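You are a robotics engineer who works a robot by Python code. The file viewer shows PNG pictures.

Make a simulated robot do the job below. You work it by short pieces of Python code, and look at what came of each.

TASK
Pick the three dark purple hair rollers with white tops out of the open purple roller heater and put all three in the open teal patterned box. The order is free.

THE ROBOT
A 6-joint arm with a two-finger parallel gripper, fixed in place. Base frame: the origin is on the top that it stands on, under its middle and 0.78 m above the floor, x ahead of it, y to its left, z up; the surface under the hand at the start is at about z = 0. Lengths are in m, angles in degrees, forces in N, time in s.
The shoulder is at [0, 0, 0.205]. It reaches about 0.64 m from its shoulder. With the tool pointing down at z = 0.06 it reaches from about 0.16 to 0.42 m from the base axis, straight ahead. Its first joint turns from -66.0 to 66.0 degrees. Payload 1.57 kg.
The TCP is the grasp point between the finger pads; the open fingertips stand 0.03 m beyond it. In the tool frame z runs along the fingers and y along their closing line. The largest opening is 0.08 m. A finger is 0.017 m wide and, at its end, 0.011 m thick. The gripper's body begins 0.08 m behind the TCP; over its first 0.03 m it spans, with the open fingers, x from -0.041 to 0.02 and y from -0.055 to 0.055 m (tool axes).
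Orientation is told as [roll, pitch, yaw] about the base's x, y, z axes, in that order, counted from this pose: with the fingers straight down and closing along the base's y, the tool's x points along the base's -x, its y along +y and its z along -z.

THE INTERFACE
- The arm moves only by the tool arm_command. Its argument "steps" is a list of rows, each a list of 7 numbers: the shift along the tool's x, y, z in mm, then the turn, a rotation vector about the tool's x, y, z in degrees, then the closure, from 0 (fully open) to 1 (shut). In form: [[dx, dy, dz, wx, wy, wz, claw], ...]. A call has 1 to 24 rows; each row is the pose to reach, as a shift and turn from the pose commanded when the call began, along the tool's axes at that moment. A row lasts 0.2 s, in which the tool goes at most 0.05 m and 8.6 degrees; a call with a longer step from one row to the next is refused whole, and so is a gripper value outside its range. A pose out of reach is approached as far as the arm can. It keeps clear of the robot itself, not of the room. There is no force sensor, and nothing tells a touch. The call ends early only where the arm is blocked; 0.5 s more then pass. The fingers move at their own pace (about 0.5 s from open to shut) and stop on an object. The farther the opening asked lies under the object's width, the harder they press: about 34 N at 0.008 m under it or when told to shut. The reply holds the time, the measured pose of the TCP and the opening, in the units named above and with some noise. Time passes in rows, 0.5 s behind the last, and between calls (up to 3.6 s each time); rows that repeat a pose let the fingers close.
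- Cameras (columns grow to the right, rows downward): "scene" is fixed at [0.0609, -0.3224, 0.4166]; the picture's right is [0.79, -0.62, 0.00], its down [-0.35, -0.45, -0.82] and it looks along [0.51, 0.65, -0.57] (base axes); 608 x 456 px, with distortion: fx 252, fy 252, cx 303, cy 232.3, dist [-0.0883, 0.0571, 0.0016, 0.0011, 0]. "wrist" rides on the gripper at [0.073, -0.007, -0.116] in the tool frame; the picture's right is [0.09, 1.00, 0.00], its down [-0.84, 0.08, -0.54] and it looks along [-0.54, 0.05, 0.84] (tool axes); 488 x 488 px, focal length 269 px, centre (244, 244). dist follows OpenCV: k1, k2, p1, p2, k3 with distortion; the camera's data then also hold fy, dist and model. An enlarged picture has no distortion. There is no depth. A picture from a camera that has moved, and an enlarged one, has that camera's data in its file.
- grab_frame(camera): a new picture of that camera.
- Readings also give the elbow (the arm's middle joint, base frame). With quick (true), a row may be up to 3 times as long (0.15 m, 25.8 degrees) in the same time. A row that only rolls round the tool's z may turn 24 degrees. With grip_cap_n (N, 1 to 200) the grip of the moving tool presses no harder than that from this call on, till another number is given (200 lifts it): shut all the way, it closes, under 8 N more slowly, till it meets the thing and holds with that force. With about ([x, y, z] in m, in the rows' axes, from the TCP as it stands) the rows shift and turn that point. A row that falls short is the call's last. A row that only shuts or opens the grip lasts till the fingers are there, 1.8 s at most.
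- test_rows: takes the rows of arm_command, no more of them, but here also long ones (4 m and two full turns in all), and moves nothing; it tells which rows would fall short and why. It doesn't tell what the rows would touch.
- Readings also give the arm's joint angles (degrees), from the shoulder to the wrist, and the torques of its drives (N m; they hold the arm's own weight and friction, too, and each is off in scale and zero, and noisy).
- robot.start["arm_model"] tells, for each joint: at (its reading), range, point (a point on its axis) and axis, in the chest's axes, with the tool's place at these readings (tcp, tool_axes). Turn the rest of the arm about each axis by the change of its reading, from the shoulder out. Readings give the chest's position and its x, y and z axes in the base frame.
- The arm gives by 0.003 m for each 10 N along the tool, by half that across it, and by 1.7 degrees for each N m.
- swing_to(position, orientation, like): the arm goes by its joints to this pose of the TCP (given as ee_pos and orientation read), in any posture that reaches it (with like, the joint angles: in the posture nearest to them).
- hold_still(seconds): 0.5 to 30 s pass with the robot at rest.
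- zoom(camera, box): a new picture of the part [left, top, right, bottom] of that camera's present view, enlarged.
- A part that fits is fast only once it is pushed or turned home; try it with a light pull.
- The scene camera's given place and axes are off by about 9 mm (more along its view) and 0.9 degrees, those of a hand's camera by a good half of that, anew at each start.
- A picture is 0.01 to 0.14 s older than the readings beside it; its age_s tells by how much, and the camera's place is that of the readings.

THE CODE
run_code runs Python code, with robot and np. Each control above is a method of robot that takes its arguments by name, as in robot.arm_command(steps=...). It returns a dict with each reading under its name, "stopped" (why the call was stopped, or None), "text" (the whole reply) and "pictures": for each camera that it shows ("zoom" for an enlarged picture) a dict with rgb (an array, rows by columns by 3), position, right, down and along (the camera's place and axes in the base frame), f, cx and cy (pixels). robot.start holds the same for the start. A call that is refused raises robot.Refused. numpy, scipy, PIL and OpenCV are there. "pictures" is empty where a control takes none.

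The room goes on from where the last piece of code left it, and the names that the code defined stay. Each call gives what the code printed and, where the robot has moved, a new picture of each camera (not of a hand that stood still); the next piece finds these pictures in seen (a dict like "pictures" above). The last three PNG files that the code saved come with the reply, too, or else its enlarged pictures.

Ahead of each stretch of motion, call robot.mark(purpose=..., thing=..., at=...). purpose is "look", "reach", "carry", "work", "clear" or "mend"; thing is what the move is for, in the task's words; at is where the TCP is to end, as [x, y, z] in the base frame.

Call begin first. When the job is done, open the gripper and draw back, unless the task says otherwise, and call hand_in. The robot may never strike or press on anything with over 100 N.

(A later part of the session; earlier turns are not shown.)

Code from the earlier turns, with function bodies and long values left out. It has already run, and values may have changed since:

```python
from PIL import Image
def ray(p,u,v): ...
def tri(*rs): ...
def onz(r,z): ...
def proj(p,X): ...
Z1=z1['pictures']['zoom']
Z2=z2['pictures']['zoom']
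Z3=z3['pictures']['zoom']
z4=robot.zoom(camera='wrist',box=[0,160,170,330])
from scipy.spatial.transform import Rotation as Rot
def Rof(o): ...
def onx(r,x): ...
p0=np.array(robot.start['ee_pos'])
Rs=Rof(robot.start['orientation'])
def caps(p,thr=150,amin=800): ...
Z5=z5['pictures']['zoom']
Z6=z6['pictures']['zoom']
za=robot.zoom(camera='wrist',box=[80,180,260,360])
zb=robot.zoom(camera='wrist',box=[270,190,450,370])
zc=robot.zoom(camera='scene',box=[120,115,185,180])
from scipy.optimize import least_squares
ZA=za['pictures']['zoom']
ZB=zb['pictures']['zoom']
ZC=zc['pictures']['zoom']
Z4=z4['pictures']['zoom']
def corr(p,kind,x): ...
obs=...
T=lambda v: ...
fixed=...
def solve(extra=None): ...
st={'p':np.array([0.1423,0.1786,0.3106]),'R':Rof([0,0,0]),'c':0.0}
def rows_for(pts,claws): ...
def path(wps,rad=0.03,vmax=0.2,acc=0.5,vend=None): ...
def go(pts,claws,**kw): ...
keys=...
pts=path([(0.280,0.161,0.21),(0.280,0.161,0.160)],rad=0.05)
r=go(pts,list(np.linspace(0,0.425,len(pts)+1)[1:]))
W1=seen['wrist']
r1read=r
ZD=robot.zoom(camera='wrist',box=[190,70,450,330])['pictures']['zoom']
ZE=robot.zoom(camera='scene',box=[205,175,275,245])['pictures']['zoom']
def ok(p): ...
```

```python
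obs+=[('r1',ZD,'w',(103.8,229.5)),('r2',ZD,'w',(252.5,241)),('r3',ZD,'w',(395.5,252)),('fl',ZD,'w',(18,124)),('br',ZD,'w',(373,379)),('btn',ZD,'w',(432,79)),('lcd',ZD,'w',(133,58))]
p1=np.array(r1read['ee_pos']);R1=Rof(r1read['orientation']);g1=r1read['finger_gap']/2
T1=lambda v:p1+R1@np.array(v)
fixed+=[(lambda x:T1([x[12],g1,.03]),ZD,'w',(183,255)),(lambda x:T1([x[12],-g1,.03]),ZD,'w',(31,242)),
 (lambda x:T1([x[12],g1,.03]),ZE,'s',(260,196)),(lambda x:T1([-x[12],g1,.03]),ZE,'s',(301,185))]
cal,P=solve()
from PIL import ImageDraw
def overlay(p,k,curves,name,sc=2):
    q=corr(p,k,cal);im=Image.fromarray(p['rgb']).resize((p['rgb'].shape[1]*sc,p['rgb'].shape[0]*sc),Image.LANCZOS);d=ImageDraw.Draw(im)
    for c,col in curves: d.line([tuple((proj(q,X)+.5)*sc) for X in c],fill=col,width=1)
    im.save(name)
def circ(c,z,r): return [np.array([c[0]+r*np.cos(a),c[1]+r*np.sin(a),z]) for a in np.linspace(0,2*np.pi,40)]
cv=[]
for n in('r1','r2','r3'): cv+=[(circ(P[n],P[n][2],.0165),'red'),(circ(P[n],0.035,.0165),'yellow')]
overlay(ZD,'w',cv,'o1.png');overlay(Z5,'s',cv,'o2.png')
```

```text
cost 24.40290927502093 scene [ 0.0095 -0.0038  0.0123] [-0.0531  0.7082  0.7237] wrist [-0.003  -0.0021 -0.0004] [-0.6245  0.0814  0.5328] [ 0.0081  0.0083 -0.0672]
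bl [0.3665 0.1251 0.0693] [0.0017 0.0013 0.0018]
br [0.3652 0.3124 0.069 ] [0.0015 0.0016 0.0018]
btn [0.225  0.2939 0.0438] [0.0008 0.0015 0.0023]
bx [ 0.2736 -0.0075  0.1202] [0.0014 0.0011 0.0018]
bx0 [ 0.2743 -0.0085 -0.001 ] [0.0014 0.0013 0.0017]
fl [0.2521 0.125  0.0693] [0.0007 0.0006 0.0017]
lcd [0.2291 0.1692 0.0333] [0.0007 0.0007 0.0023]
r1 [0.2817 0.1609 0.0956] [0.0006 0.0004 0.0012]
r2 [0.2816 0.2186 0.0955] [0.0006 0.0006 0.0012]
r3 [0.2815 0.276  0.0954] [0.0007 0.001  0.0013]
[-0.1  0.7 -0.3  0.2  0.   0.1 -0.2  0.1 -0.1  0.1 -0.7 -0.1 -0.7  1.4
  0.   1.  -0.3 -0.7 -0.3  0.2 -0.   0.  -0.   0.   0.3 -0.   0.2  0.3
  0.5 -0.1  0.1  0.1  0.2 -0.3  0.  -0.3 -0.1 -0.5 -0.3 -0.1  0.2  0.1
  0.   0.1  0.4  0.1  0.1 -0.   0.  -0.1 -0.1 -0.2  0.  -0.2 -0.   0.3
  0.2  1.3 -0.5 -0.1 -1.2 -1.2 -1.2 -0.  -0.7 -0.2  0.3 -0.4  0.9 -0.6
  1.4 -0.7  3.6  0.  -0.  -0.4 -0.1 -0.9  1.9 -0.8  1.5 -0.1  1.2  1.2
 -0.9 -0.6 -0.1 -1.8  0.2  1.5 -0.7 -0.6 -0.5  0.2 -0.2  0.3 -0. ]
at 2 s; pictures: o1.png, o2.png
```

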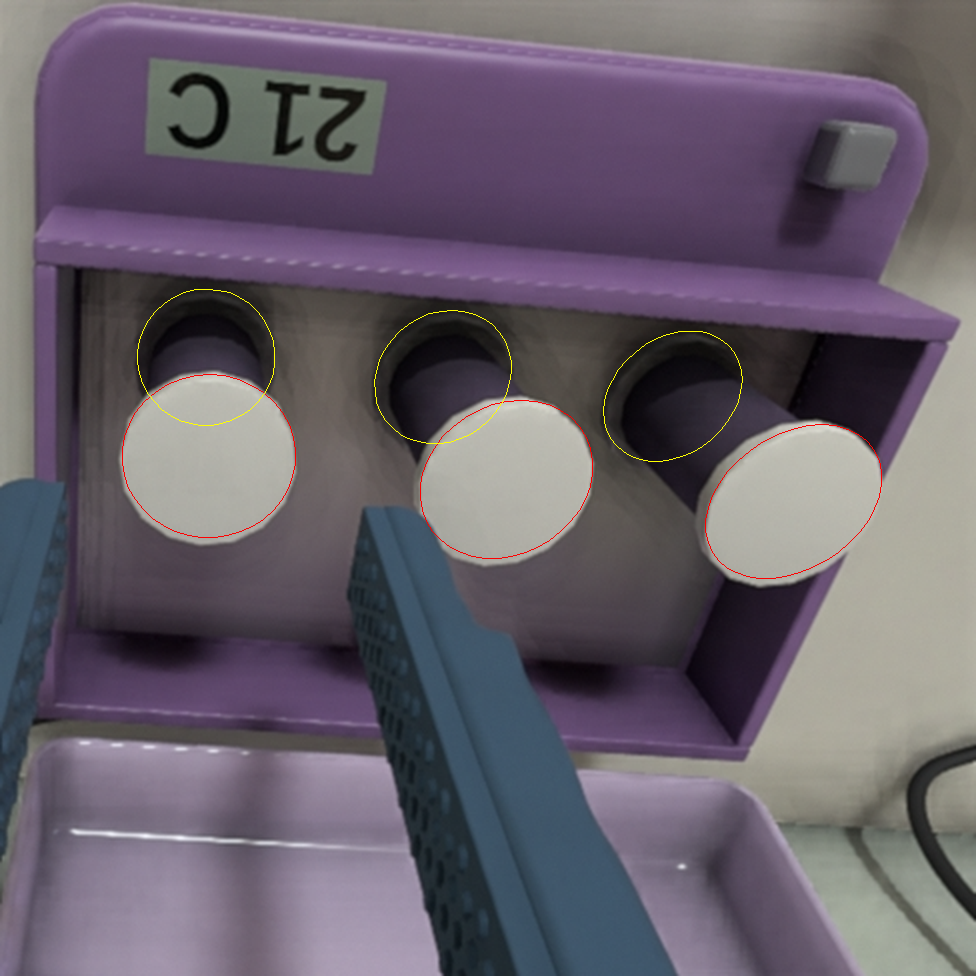

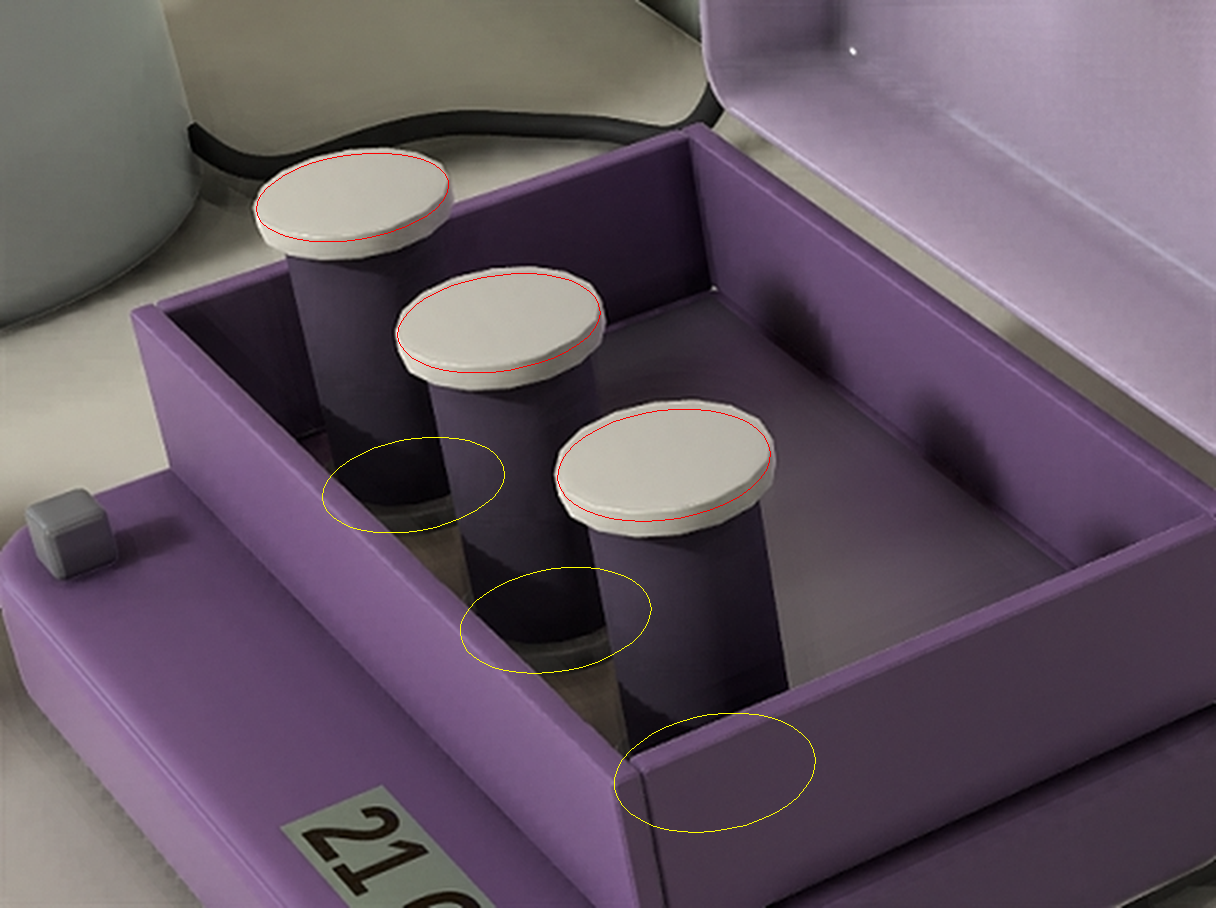

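```python
st['p']=np.array([0.2804,0.1621,0.1612])
robot.mark(purpose='reach',thing='first hair roller',at=[0.2817,0.1609,0.104])
pts=path([(0.2817,0.1609,0.14),(0.2817,0.1609,0.104)],vmax=0.12,acc=0.35)
pts=np.vstack([pts,pts[-1:],pts[-1:]])
r=go(pts,[0.425]*(len(pts)-1)+[1.0],grip_cap_n=18)
ZF=robot.zoom(camera='wrist',box=[150,130,370,350])['pictures']['zoom']
ZG=robot.zoom(camera='scene',box=[205,185,275,255])['pictures']['zoom']
```

```text
stopped None t 4.5 pos [0.2814, 0.1615, 0.1041] cmd [0.2817 0.1609 0.104 ] ori [0.1, -0.3, 0.0] gap 0.0327 tq [-0.21, -5.55, 0.16, -2.28, -0.33, 0.01, 0.0]
at 5 s; pictures: scene, wrist, 094_zoom.png, 095_zoom.png
```

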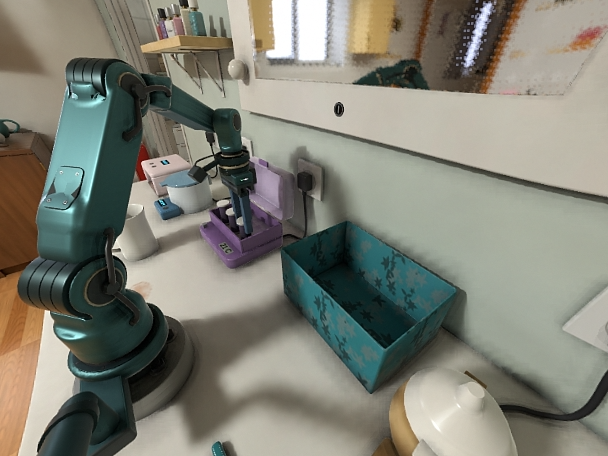

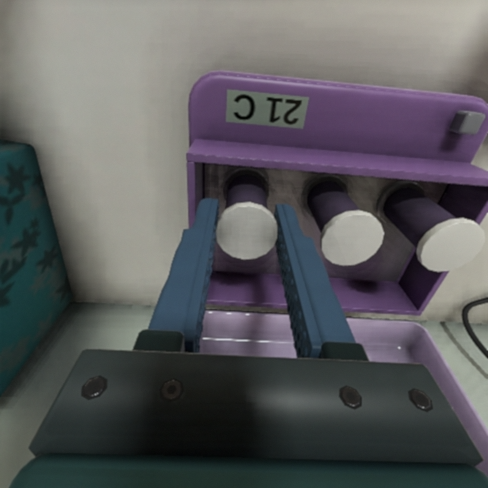

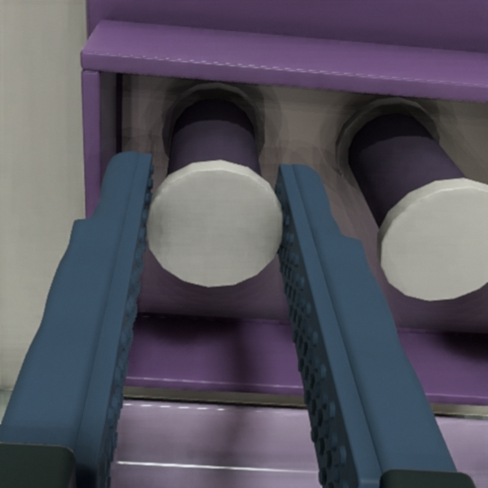

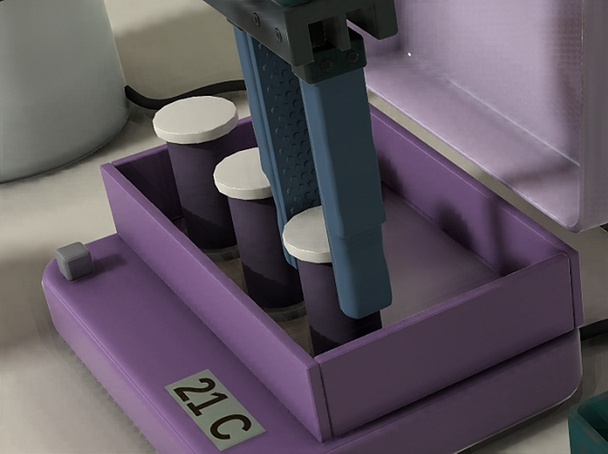

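```python
robot.mark(purpose='carry',thing='first hair roller',at=[0.2817,0.1609,0.19])
pts=path([(0.2817,0.1609,0.19)],vmax=0.13,acc=0.3)
r=go(pts,1.0)
ZH=robot.zoom(camera='scene',box=[195,160,295,260])['pictures']['zoom']
ZI=robot.zoom(camera='wrist',box=[150,70,430,350])['pictures']['zoom']
pp=np.array(r['ee_pos'])
overlay(ZH,'s',[(circ(pp,pp[2]-.008,.017),'red'),(circ(pp,pp[2]-.069,.017),'yellow')],'o1.png')
q=corr(Z3,'s',cal)
print([onz(ray(q,*uv),0.12) for uv in [(112,104),(252,46),(493,193),(335,322)]])
print('floor corner',[onz(ray(q,247,135),z) for z in (0,0.005,0.01)])
```

```text
stopped None t 6.2 pos [0.2804, 0.1612, 0.1897] cmd [0.2817 0.1609 0.19  ] ori [0.1, -0.3, 0.0] gap 0.0327 tq [0.08, -4.95, 0.08, -2.76, -0.42, 0.11, -0.01]
[array([ 0.2732, -0.0077,  0.12  ]), array([ 0.4394, -0.0205,  0.12  ]), array([ 0.4273, -0.2663,  0.12  ]), array([ 0.2578, -0.2528,  0.12  ])]
floor corner [array([ 0.442, -0.026,  0.   ]), array([ 0.4376, -0.0296,  0.005 ]), array([ 0.4332, -0.0331,  0.01  ])]
at 6 s; pictures: scene, wrist, o1.png
```

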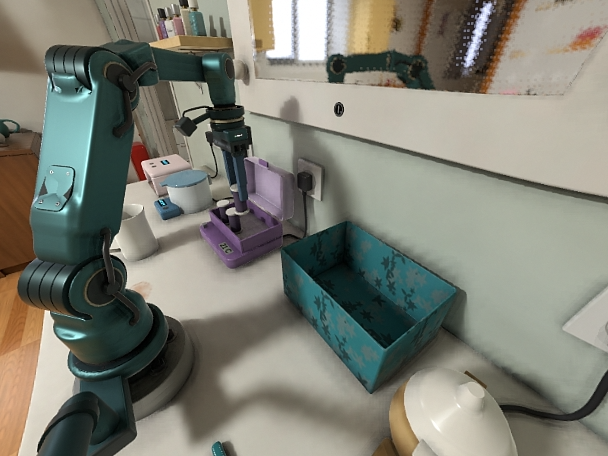

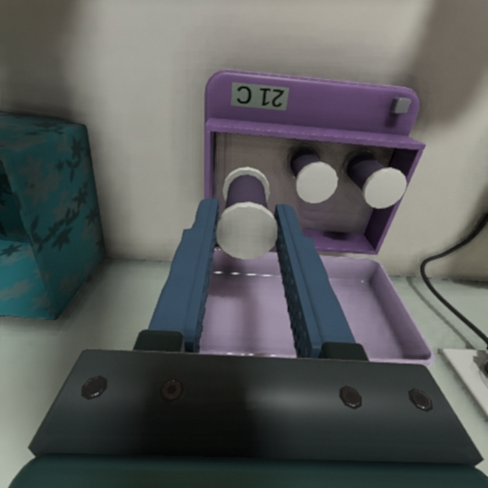

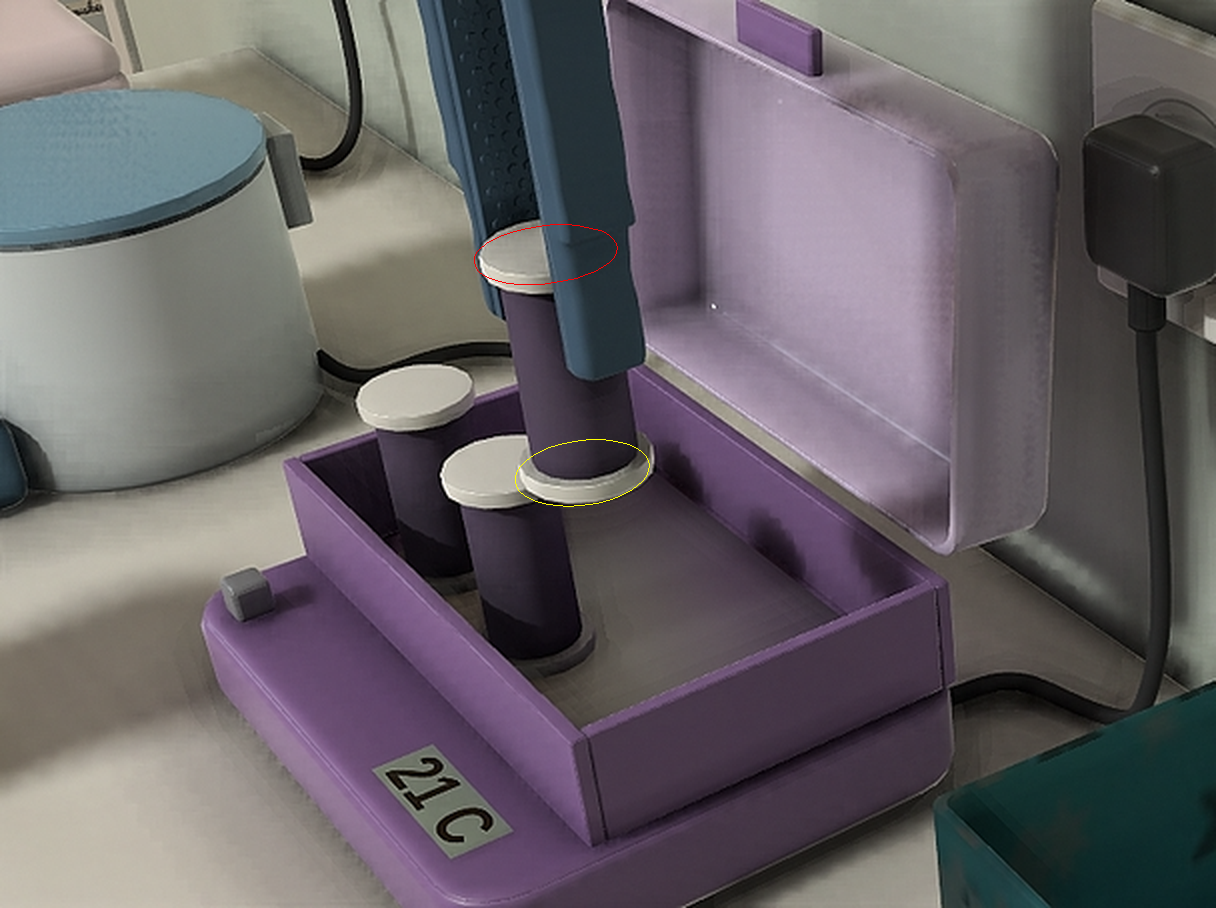

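```python
goal=(0.335,-0.19,0.0725)
pts=path([(0.29,0.10,0.218),(0.32,-0.085,0.218),(0.335,-0.19,0.16),goal],rad=0.05,vmax=0.22,acc=0.35)
t=robot.test_rows(steps=rows_for(pts,[1]*len(pts)))['text'];print(len(pts),t);print(pts)
if 'short' not in t:
    robot.mark(purpose='carry',thing='first hair roller',at=list(goal))
    r=go(pts,1.0)
    ZH=robot.zoom(camera='scene',box=[320,270,440,390])['pictures']['zoom']
    ZI=robot.zoom(camera='wrist',box=[150,110,350,310])['pictures']['zoom']
```

```text
14 every row is in reach
[[ 0.2825  0.1551  0.1927]
 [ 0.2849  0.1378  0.2005]
 [ 0.2891  0.1078  0.2107]
 [ 0.2953  0.0673  0.2174]
 [ 0.302   0.0258  0.218 ]
 [ 0.3088 -0.0157  0.218 ]
 [ 0.3154 -0.0572  0.2168]
 [ 0.3217 -0.0977  0.2077]
 [ 0.3272 -0.1354  0.1902]
 [ 0.3321 -0.1695  0.1664]
 [ 0.3347 -0.1881  0.1299]
 [ 0.335  -0.19    0.0981]
 [ 0.335  -0.19    0.0789]
 [ 0.335  -0.19    0.0725]]
stopped None t 9.4 pos [0.3359, -0.1913, 0.0735] cmd [ 0.335  -0.19    0.0725] ori [0.0, -0.3, 0.0] gap 0.0327 tq [-0.43, -5.75, 0.09, -1.49, -0.31, -0.12, 0.05]
at 9 s; pictures: scene, wrist, 103_zoom.png, 104_zoom.png
```

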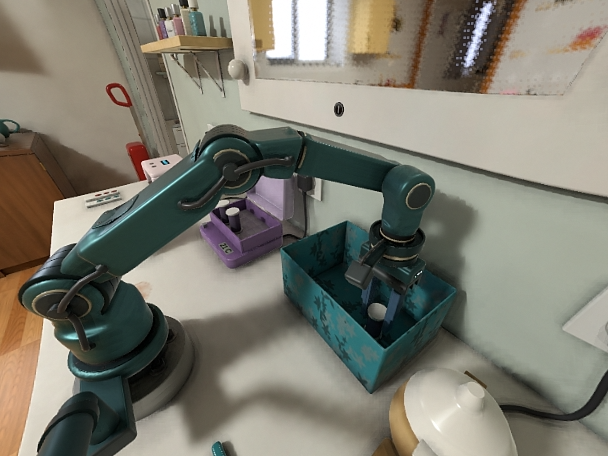

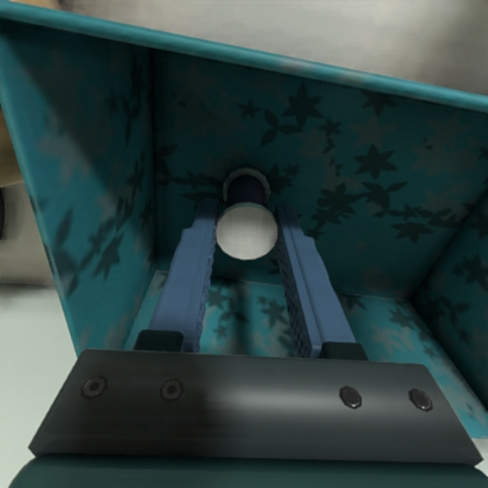

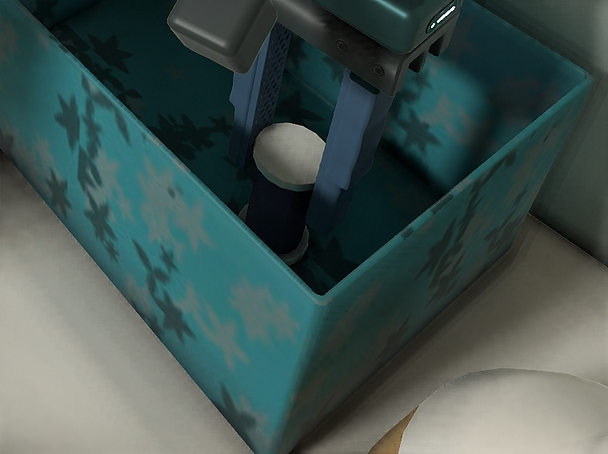

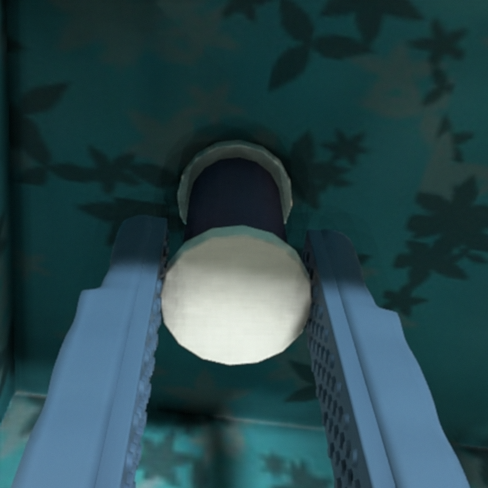

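```python
W2=seen['wrist']
ZJ=robot.zoom(camera='wrist',box=[370,257,450,337])['pictures']['zoom']
ZK=robot.zoom(camera='scene',box=[320,240,370,290])['pictures']['zoom']
for Z,n in((ZJ,'a.png'),(ZK,'b.png')):
    Image.fromarray(np.clip((Z['rgb']/255.)**0.6*330,0,255).astype(np.uint8)).save(n)
q=corr(W2,'w',cal)
for z in (0,0.003,0.006): print(z,onz(ray(q,157,271),z),onz(ray(q,410,297),z))
```

```text
0 [ 0.4217 -0.2638  0.    ] [ 0.4348 -0.0223  0.    ]
0.003 [ 0.4191 -0.2627  0.003 ] [ 0.432  -0.0252  0.003 ]
0.006 [ 0.4166 -0.2617  0.006 ] [ 0.4292 -0.028   0.006 ]
at 9 s; pictures: a.png, b.png
```

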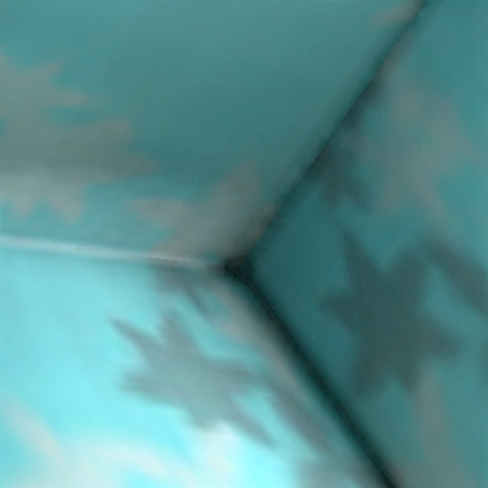

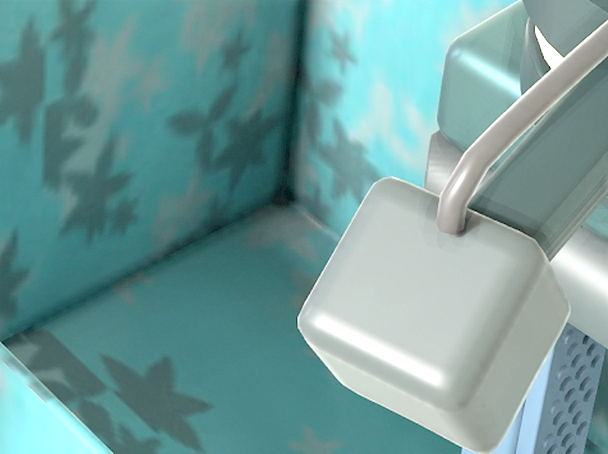

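```python
robot.mark(purpose='clear',thing='first hair roller',at=[0.335,-0.19,0.125])
b=np.array([0.335,-0.19,0.0702])
pts=[b,b,b]+[b+[0,0,d] for d in (0.005,0.02,0.04,0.055)]
r=go(pts,[1,1,0.425]+[0.425]*4)
ZH=robot.zoom(camera='scene',box=[320,270,440,390])['pictures']['zoom']
goal=(0.2816,0.2184,0.104)
pts=path([(0.322,-0.10,0.19),(0.288,0.10,0.19),(0.2816,0.2184,0.185),goal],rad=[0.05,0.05,0.035],vmax=0.22,acc=0.3)
pts=np.vstack([pts,pts[-1:],pts[-1:]])
t=robot.test_rows(steps=rows_for(pts,[.425]*len(pts)))['text'];print(len(pts),t);print(pts)
if 'short' not in t and r['stopped'] is None and r['finger_gap']>0.043:
    robot.mark(purpose='reach',thing='second hair roller',at=list(goal))
    r=go(pts,[0.425]*(len(pts)-1)+[1.0])
    ZF=robot.zoom(camera='wrist',box=[150,130,370,350])['pictures']['zoom']
    ZG=robot.zoom(camera='scene',box=[205,185,275,255])['pictures']['zoom']
```

```text
stopped None t 11.5 pos [0.335, -0.1896, 0.126] cmd [ 0.335  -0.19    0.1252] ori [-0.1, -0.3, -0.1] gap 0.0459 tq [0.29, -6.15, 0.04, -2.71, -0.38, 0.11, -0.03]
17 every row is in reach
[[ 0.3343 -0.1852  0.1287]
 [ 0.3322 -0.1707  0.1391]
 [ 0.3287 -0.1465  0.1565]
 [ 0.3235 -0.1115  0.1775]
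 [ 0.3168 -0.0697  0.1889]
 [ 0.3095 -0.0263  0.19  ]
 [ 0.3021  0.017   0.19  ]
 [ 0.2948  0.0604  0.19  ]
 [ 0.289   0.104   0.1894]
 [ 0.2854  0.1478  0.188 ]
 [ 0.283   0.1916  0.1856]
 [ 0.2816  0.2179  0.1579]
 [ 0.2816  0.2184  0.128 ]
 [ 0.2816  0.2184  0.11  ]
 [ 0.2816  0.2184  0.104 ]
 [ 0.2816  0.2184  0.104 ]
 [ 0.2816  0.2184  0.104 ]]
stopped None t 16.4 pos [0.2835, 0.2185, 0.1028] cmd [0.2816 0.2184 0.104 ] ori [0.0, -0.1, 0.0] gap 0.0328 tq [-0.03, -6.14, 0.16, -2.37, -0.4, 0.05, 0.02]
at 16 s; pictures: scene, wrist, 109_zoom.png, 112_zoom.png, 113_zoom.png
```

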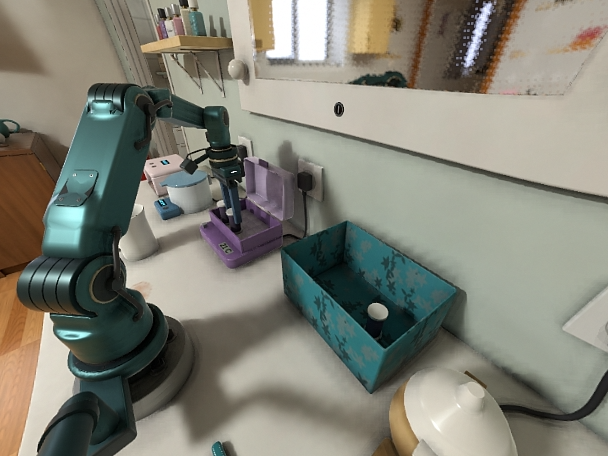

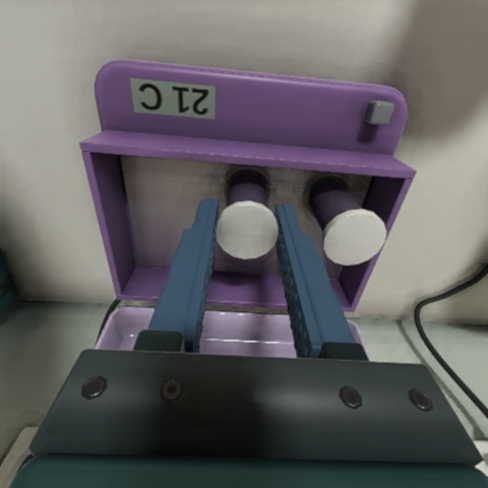

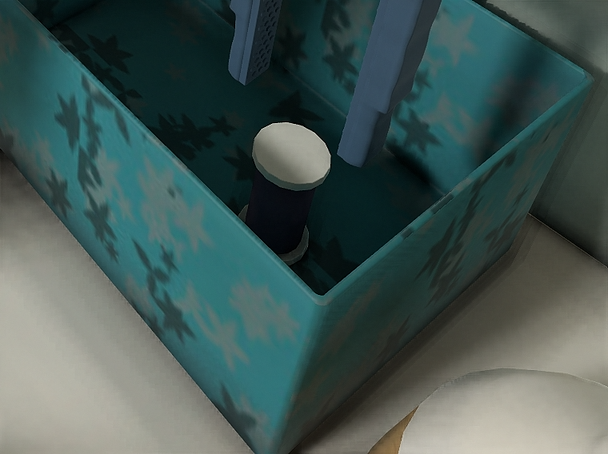

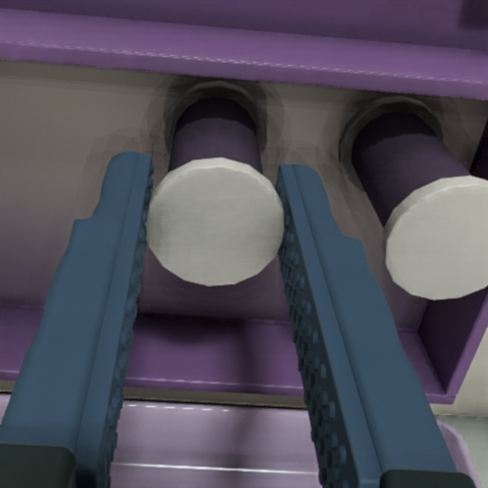

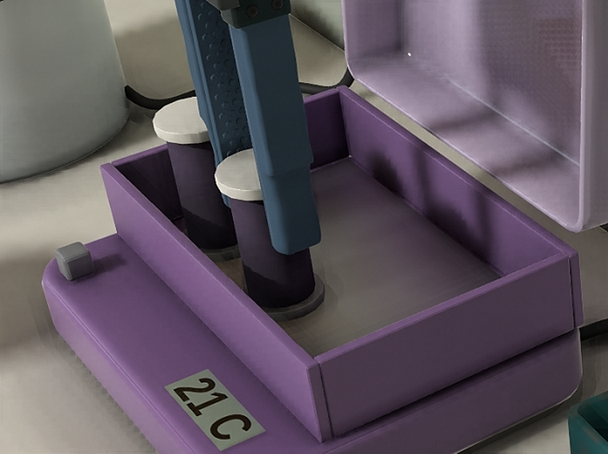

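```python
goal=(0.330,-0.127,0.0695)
pts=path([(0.2816,0.212,0.185),(0.29,0.08,0.218),(0.315,-0.06,0.218),(0.330,-0.127,0.18),goal],rad=[0.05,0.05,0.04,0.04],vmax=0.22,acc=0.3)
t=robot.test_rows(steps=rows_for(pts,[1]*len(pts)))['text'];print(len(pts),t);print(pts)
if 'short' not in t:
    robot.mark(purpose='carry',thing='second hair roller',at=list(goal))
    r=go(pts,1.0)
    ZH=robot.zoom(camera='scene',box=[310,255,430,375])['pictures']['zoom']
    ZI=robot.zoom(camera='wrist',box=[110,110,350,350])['pictures']['zoom']
```

```text
16 every row is in reach
[[ 0.2816  0.2179  0.1097]
 [ 0.2816  0.2166  0.1269]
 [ 0.2817  0.2121  0.1551]
 [ 0.2831  0.1887  0.1863]
 [ 0.2856  0.1486  0.2009]
 [ 0.2886  0.1068  0.2107]
 [ 0.2934  0.0645  0.2166]
 [ 0.3003  0.0221  0.218 ]
 [ 0.3079 -0.0202  0.218 ]
 [ 0.3158 -0.062   0.2123]
 [ 0.324  -0.1002  0.1947]
 [ 0.3294 -0.1244  0.1607]
 [ 0.33   -0.127   0.1211]
 [ 0.33   -0.127   0.0924]
 [ 0.33   -0.127   0.0752]
 [ 0.33   -0.127   0.0695]]
stopped None t 20.1 pos [0.3293, -0.1271, 0.069] cmd [ 0.33   -0.127   0.0695] ori [-0.2, -0.2, -0.1] gap 0.0 tq [-0.05, -5.78, 0.09, -1.86, -0.38, -0.09, 0.01]
at 20 s; pictures: scene, wrist, 117_zoom.png, 118_zoom.png
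```

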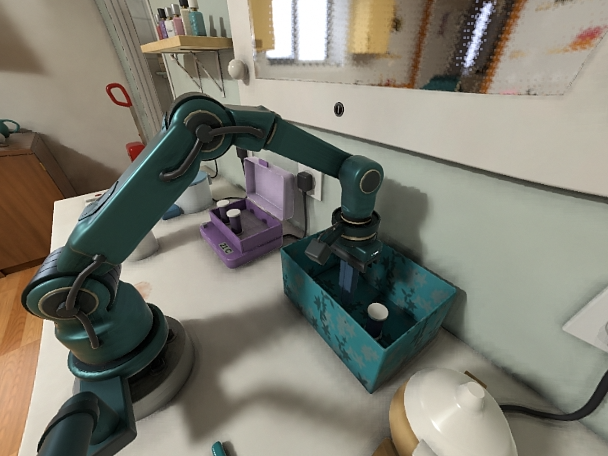

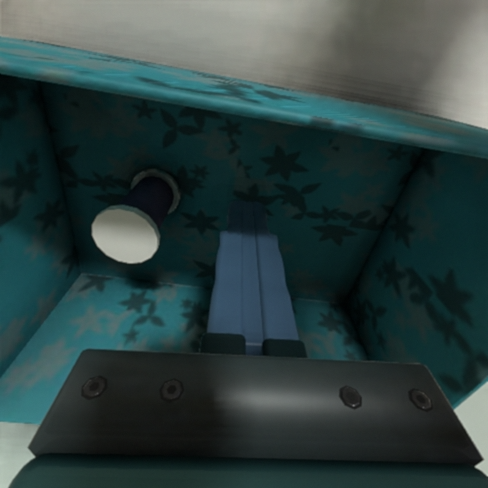

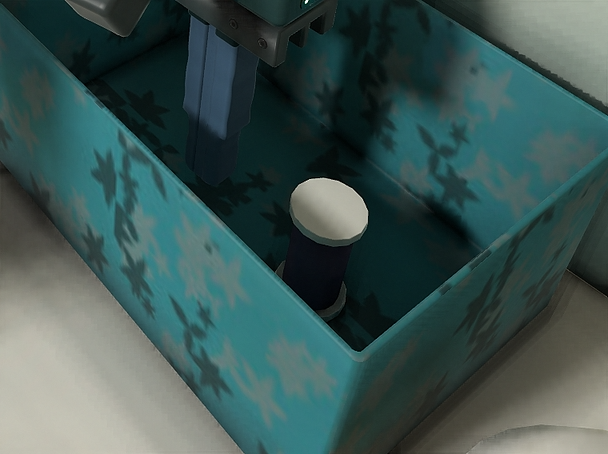

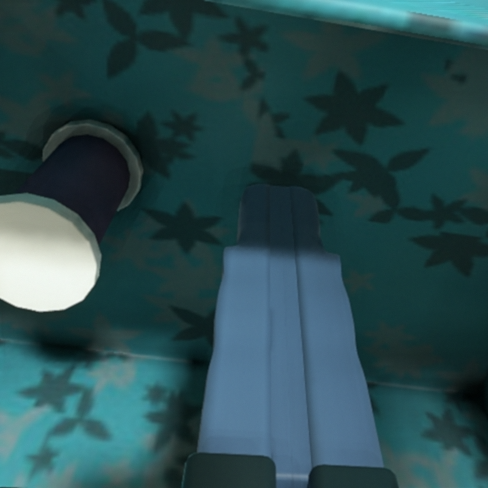

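```python
ZL=robot.zoom(camera='scene',box=[210,190,270,250])['pictures']['zoom']
print([c[:3] for c in caps(ZL,150)]);print([c[:3] for c in caps(Z5,150)])
cv=[]
for n in('r2','r3'): cv+=[(circ(P[n],P[n][2],.0165),'red'),(circ(P[n],0.035,.0165),'yellow')]
overlay(ZL,'s',cv,'o2.png')
ZM=robot.zoom(camera='scene',box=[185,150,315,280])['pictures']['zoom']
Image.fromarray(np.hstack([Z1['rgb'],ZM['rgb']])).save('cmp.png')
print(r['text'])
```

```text
[(array([251.1, 172.1]), array([ 52.8, 105.4]), 73), (array([170.3,  99.3]), array([ 45.7, 101.1]), 73)]
[(array([327.3, 231.4]), array([ 58.9, 109.9]), 74), (array([244.7, 161. ]), array([ 51.2, 104.9]), 74), (array([170.6,  99.3]), array([ 45.5, 101.4]), 73)]
time_s: 20.1
ee_pos: [0.3293, -0.1271, 0.069]
orientation: [-0.2, -0.2, -0.1]
finger_gap: 0.0
joint angles: [14.4, 42.5, 0.0, 76.6, -0.1, 60.6, -14.2]
joint torques: [-0.05, -5.78, 0.09, -1.86, -0.38, -0.09, 0.01]
elbow: [0.1639, -0.0418, 0.3557]
joints allow a turn about the tool's z of: [180.0, -150.0]
chest position: [0.0002, -0.0005, 0.2046]
chest axes: [[1.0, 0.0, 0.0], [0.0, 1.0, 0.0], [0.0, 0.0, 1.0]]
at 20 s; pictures: o2.png, cmp.png
```

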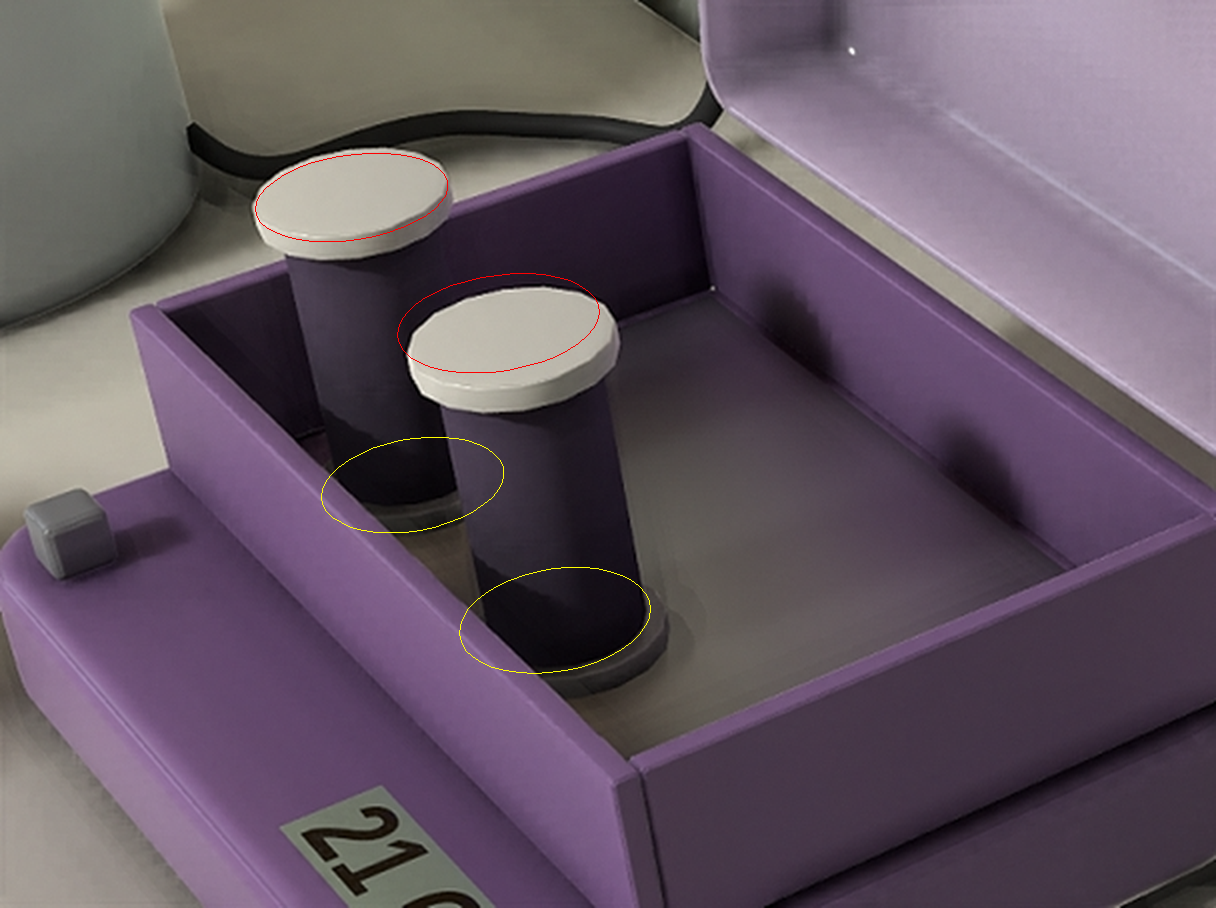

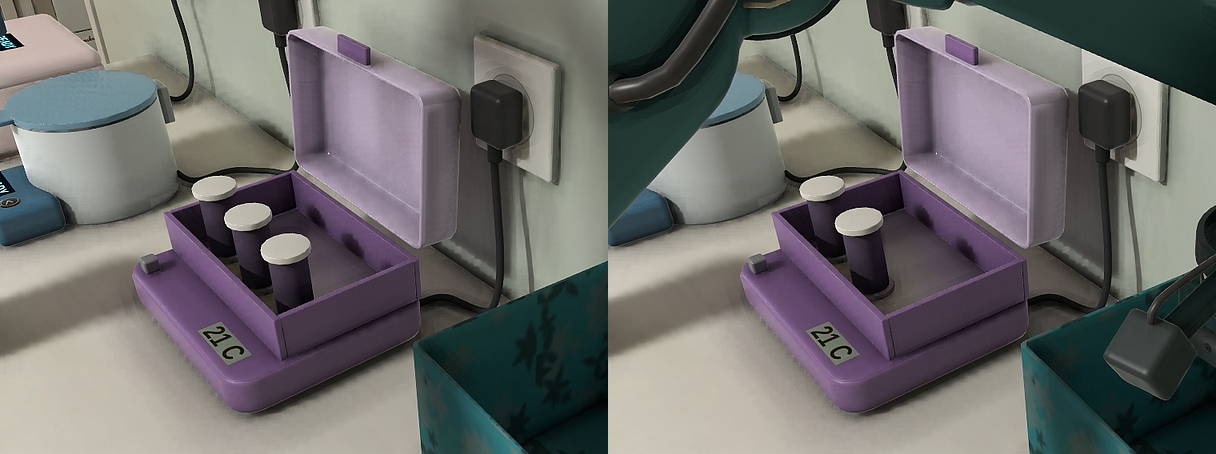

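```python
q=corr(ZL,'s',cal)
r2n=P['r2']+onz(ray(q,250+6.5,160+11.1),0.0955)-onz(ray(q,250,160),0.0955);print(r2n)
goal=(r2n[0],r2n[1],0.15)
pts=path([(0.328,-0.12,0.185),(0.30,0.02,0.19),(r2n[0],r2n[1],0.185),goal],rad=[0.06,0.05,0.035],vmax=0.22,acc=0.35)
cl=list(np.interp(np.arange(len(pts)),[0,6],[0.95,0.40]))
t=robot.test_rows(steps=rows_for(pts,cl))['text'];print(len(pts),t);print(pts)
if 'short' not in t:
    robot.mark(purpose='mend',thing='second hair roller',at=list(map(float,goal)))
    r=go(pts,cl)
    ZN=robot.zoom(camera='wrist',box=[150,100,410,360])['pictures']['zoom']
    cs=caps(ZN,140);print([c[:3] for c in cs])
    for c in cs: print(onz(ray(corr(ZN,'w',cal),*c[0]),0.0945))
    print('ref',[onz(ray(corr(ZD,'w',cal),*c[0]),0.0945) for c in caps(ZD,140)])
```

```text
[0.28   0.2105 0.0955]
14 every row is in reach
[[ 0.3299 -0.1266  0.0759]
 [ 0.3296 -0.1254  0.0952]
 [ 0.329  -0.1234  0.1273]
 [ 0.3261 -0.1101  0.1661]
 [ 0.3189 -0.0746  0.1857]
 [ 0.3107 -0.0333  0.1881]
 [ 0.303   0.0081  0.1891]
 [ 0.297   0.0499  0.1891]
 [ 0.2925  0.0918  0.1881]
 [ 0.2881  0.1338  0.187 ]
 [ 0.2837  0.1753  0.1859]
 [ 0.2807  0.204   0.1744]
 [ 0.28    0.2103  0.1564]
 [ 0.28    0.2105  0.15  ]]
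stopped None t 23.5 pos [0.2807, 0.211, 0.15] cmd [0.28   0.2105 0.15  ] ori [-0.2, -0.1, -0.1] gap 0.048 tq [0.02, -6.42, 0.05, -2.07, -0.37, -0.07, 0.01]
[(array([447.4, 429.5]), array([ 53.5, 136.4]), 145), (array([360.2, 199.8]), array([80.5, 94.5]), 54), (array([183.7, 182.7]), array([88.7, 91.1]), 80)]
[0.4033 0.3584 0.0945]
[0.2807 0.2771 0.0945]
[0.2794 0.2115 0.0945]
ref [array([0.2816, 0.2187, 0.0945]), array([0.2819, 0.1608, 0.0945])]
at 24 s; pictures: scene, wrist, 124_zoom.png
```

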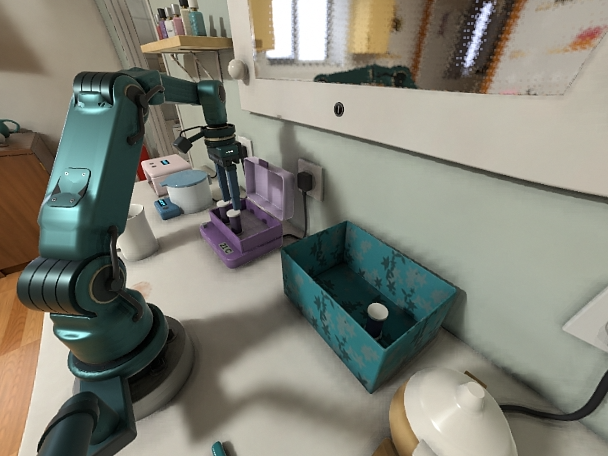

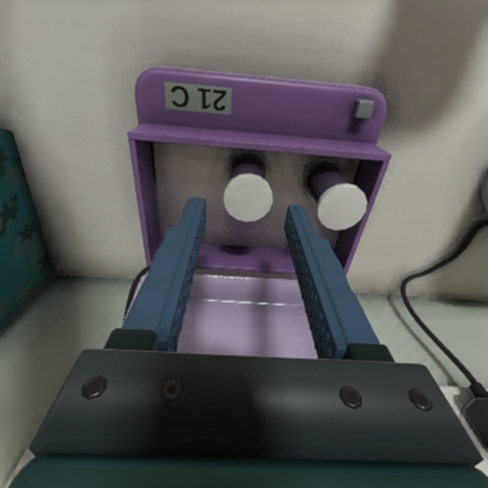

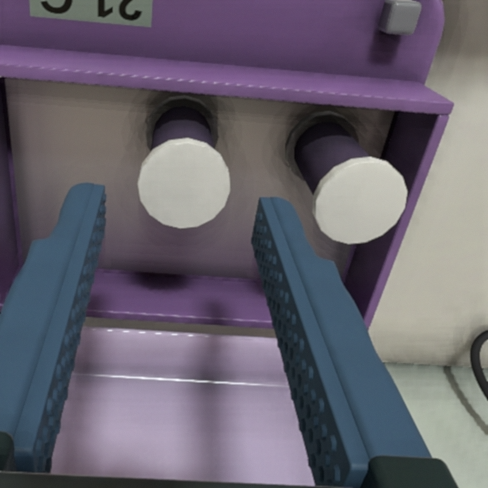

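```python
goal=(0.2786,0.2110,0.090)
robot.mark(purpose='mend',thing='second hair roller',at=list(goal))
pts=path([goal],vmax=0.12,acc=0.35);pts=np.vstack([pts,pts[-1:],pts[-1:]])
r=go(pts,[0.40]*(len(pts)-1)+[1.0],grip_cap_n=28)
ZF=robot.zoom(camera='wrist',box=[150,130,370,350])['pictures']['zoom']
if r['stopped'] is None and 0.028<r['finger_gap']<0.036:
    robot.mark(purpose='carry',thing='second hair roller',at=[0.2786,0.2110,0.18])
    r=go(path([(0.2786,0.2110,0.18)],vmax=0.13,acc=0.3),1.0)
    ZH=robot.zoom(camera='scene',box=[190,160,290,260])['pictures']['zoom']
    ZI=robot.zoom(camera='wrist',box=[150,130,370,350])['pictures']['zoom']
```

```text
stopped None t 25.8 pos [0.2785, 0.2109, 0.0905] cmd [0.2786 0.211  0.09  ] ori [-0.2, -0.2, 0.0] gap 0.0325 tq [-0.22, -5.99, 0.03, -2.19, -0.36, 0.04, 0.04]
stopped None t 27.5 pos [0.2779, 0.2101, 0.1806] cmd [0.2786 0.211  0.18  ] ori [-0.2, -0.2, 0.0] gap 0.0325 tq [0.18, -5.63, 0.07, -2.8, -0.4, 0.13, -0.01]
at 27 s; pictures: scene, wrist, 127_zoom.png, 129_zoom.png, 130_zoom.png
```

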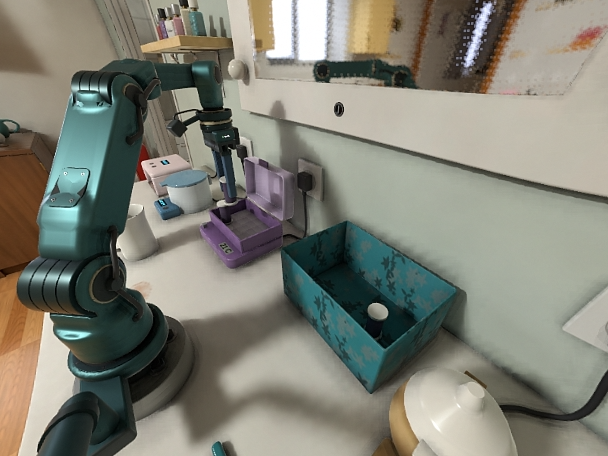

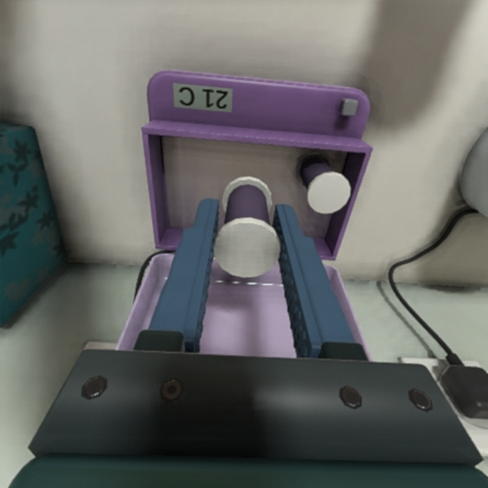

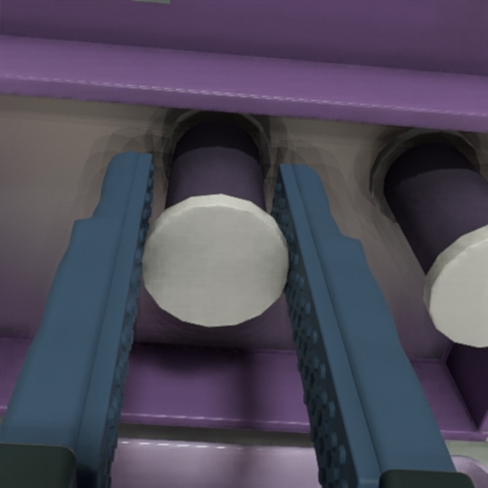

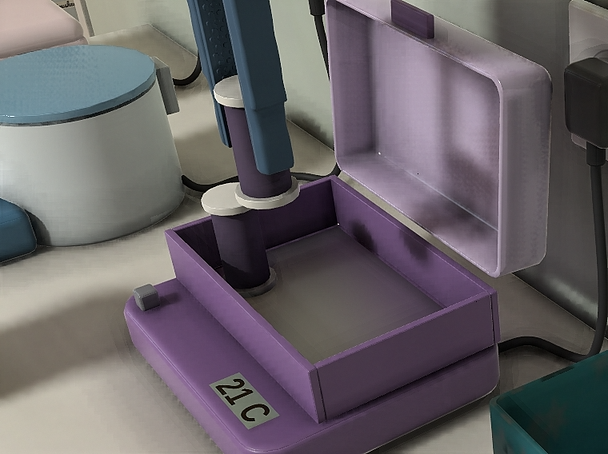

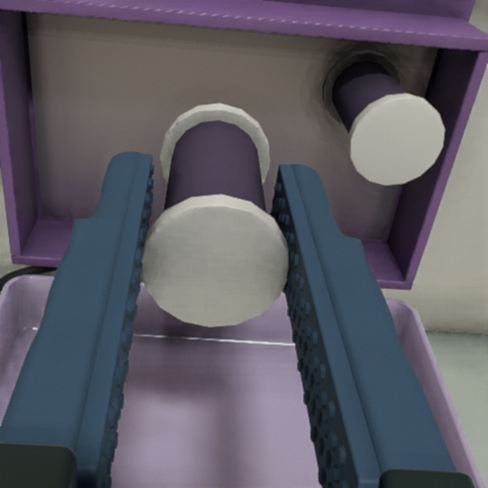

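```python
goal=(0.335,-0.127,0.0578)
pts=path([(0.288,0.10,0.205),(0.318,-0.06,0.205),(0.335,-0.127,0.17),goal],rad=[0.05,0.04,0.04],vmax=0.2,acc=0.28)
t=robot.test_rows(steps=rows_for(pts,[1]*len(pts)))['text'];print(len(pts),t);print(pts)
if 'short' not in t:
    robot.mark(purpose='carry',thing='second hair roller',at=list(goal))
    r=go(pts,1.0)
    ZH=robot.zoom(camera='scene',box=[300,245,420,365])['pictures']['zoom']
    ZI=robot.zoom(camera='wrist',box=[150,130,370,350])['pictures']['zoom']
```

```text
15 every row is in reach
[[ 0.2791  0.2056  0.1812]
 [ 0.2804  0.1892  0.1849]
 [ 0.2827  0.162   0.191 ]
 [ 0.2862  0.1248  0.1987]
 [ 0.2913  0.0855  0.2036]
 [ 0.2981  0.0461  0.205 ]
 [ 0.3055  0.0068  0.205 ]
 [ 0.3129 -0.0325  0.2046]
 [ 0.321  -0.0708  0.1971]
 [ 0.3296 -0.1055  0.1796]
 [ 0.3346 -0.1254  0.1462]
 [ 0.335  -0.127   0.1082]
 [ 0.335  -0.127   0.0802]
 [ 0.335  -0.127   0.0634]
 [ 0.335  -0.127   0.0578]]
stopped None t 30.9 pos [0.3355, -0.127, 0.0598] cmd [ 0.335  -0.127   0.0578] ori [-0.3, -0.2, -0.1] gap 0.0325 tq [-0.2, -4.58, -0.05, -1.41, -0.04, -0.51, -0.05]
at 31 s; pictures: scene, wrist, 134_zoom.png, 135_zoom.png
```

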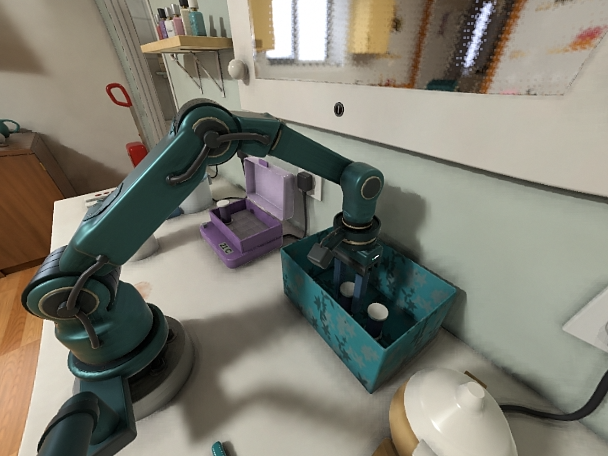

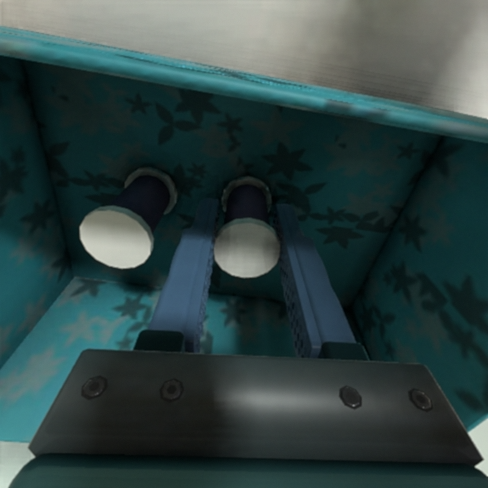

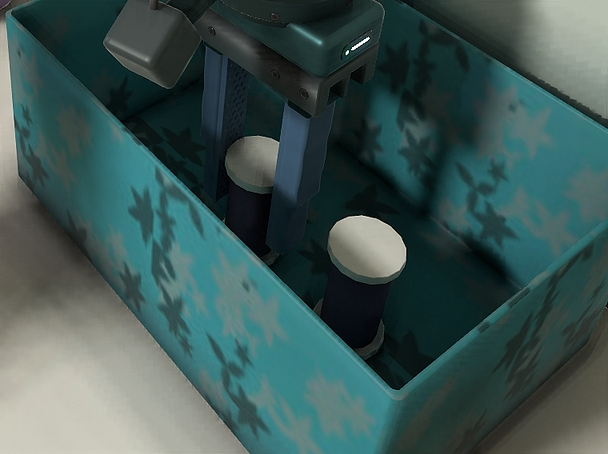

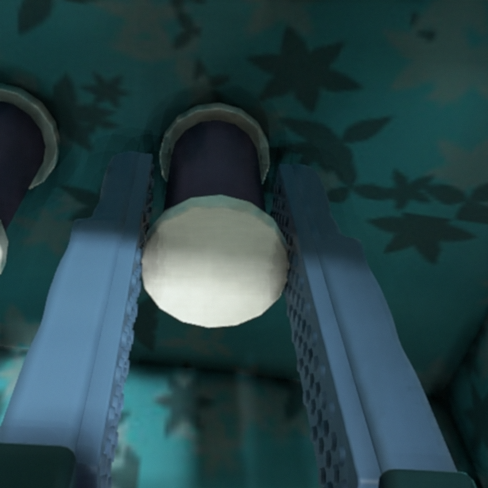

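```python
def rows_for(pts,claws,Rl=None):
    Rl=Rl if Rl is not None else [st['R']]*len(pts)
    return [list(map(float,np.r_[st['R'].T@(np.array(p)-st['p'])*1000,Rot.from_matrix(st['R'].T@R).as_rotvec(degrees=True),c])) for p,c,R in zip(pts,claws,Rl)]
def go(pts,claws,Rl=None,**kw):
    if np.isscalar(claws): claws=[claws]*len(pts)
    r=robot.arm_command(steps=rows_for(pts,claws,Rl),**kw)
    st['p']=np.array(pts[-1]);st['c']=claws[-1]
    if Rl is not None: st['R']=Rl[-1]
    print('stopped',r['stopped'],'t',r['time_s'],'pos',r['ee_pos'],'cmd',st['p'],'ori',r['orientation'],'gap',r['finger_gap'],'q',r['joint angles'],'tq',r['joint torques'])
    return r
Rg=Rof([0,-15,0]);print(Rg[:,2])
chk=[(0.2785,0.2765,0.19),(0.2785,0.2765,0.1035),(0.30,0.05,0.22),(0.353,-0.068,0.21),(0.353,-0.068,0.073)]
t0=robot.test_rows(steps=rows_for(chk,[.4]*5,[Rg]*5))['text'];print(t0)
if 'short' not in t0:
    robot.mark(purpose='clear',thing='second hair roller',at=[0.335,-0.127,0.125])
    b=st['p'].copy()
    pts=[b]+[b+[0,0,d] for d in (0.005,0.02,0.043,0.061,0.067)]
    r=go(pts,0.425)
    ZH=robot.zoom(camera='scene',box=[300,245,420,365])['pictures']['zoom']
    goal=(0.272,0.2765,0.145)
    pts=path([(0.325,-0.08,0.19),(0.285,0.12,0.19),(0.266,0.2765,0.18),goal],rad=[0.05,0.05,0.035],vmax=0.22,acc=0.33)
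    n=len(pts);s=np.clip((np.arange(1,n+1)-2)/(n-5),0,1);s=s*s*(3-2*s)
    Rl=[Rof([0,-15*k,0]) for k in s]
    t=robot.test_rows(steps=rows_for(pts,[.425]*n,Rl))['text'];print(n,t);print(pts)
    if 'short' not in t and r['stopped'] is None and r['finger_gap']>0.043:
        robot.mark(purpose='reach',thing='third hair roller',at=list(goal))
        r=go(pts,0.425,Rl)
        ZN=robot.zoom(camera='wrist',box=[130,90,390,350])['pictures']['zoom']
        for c in caps(ZN,140): print(c[:3],onz(ray(corr(ZN,'w',cal),*c[0]),0.0945))
```

```text
[ 0.2588  0.     -0.9659]
every row is in reach
stopped None t 32.9 pos [0.3342, -0.1262, 0.1236] cmd [ 0.335  -0.127   0.1248] ori [-0.3, -0.2, 0.0] gap 0.0455 q [14.2, 39.5, 0.0, 65.5, -0.2, 74.7, -14.1] tq [-0.6, -5.64, 0.05, -2.75, -0.42, 0.11, 0.05]
14 every row is in reach
[[ 0.3342 -0.1233  0.1299]
 [ 0.3318 -0.1122  0.1453]
 [ 0.3275 -0.0914  0.169 ]
 [ 0.3199 -0.0545  0.1874]
 [ 0.3115 -0.0123  0.19  ]
 [ 0.303   0.0301  0.19  ]
 [ 0.2945  0.0725  0.19  ]
 [ 0.2868  0.1151  0.1894]
 [ 0.2805  0.1578  0.1875]
 [ 0.2752  0.2007  0.1848]
 [ 0.2701  0.2426  0.1821]
 [ 0.2687  0.2704  0.1691]
 [ 0.2709  0.2763  0.1513]
 [ 0.272   0.2765  0.145 ]]
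stopped None t 36.2 pos [0.2718, 0.2786, 0.1437] cmd [0.272  0.2765 0.145 ] ori [0.0, -15.1, -0.1] gap 0.0455 q [-58.5, 36.8, 0.0, 69.3, -14.1, 66.5, 63.4] tq [0.31, -5.68, 0.1, -2.28, -0.53, -0.17, 0.0]
(array([221.1, 196. ]), array([82. , 91.7]), 90) [0.2816 0.2772 0.0945]
at 36 s; pictures: scene, wrist, 139_zoom.png, 142_zoom.png
```

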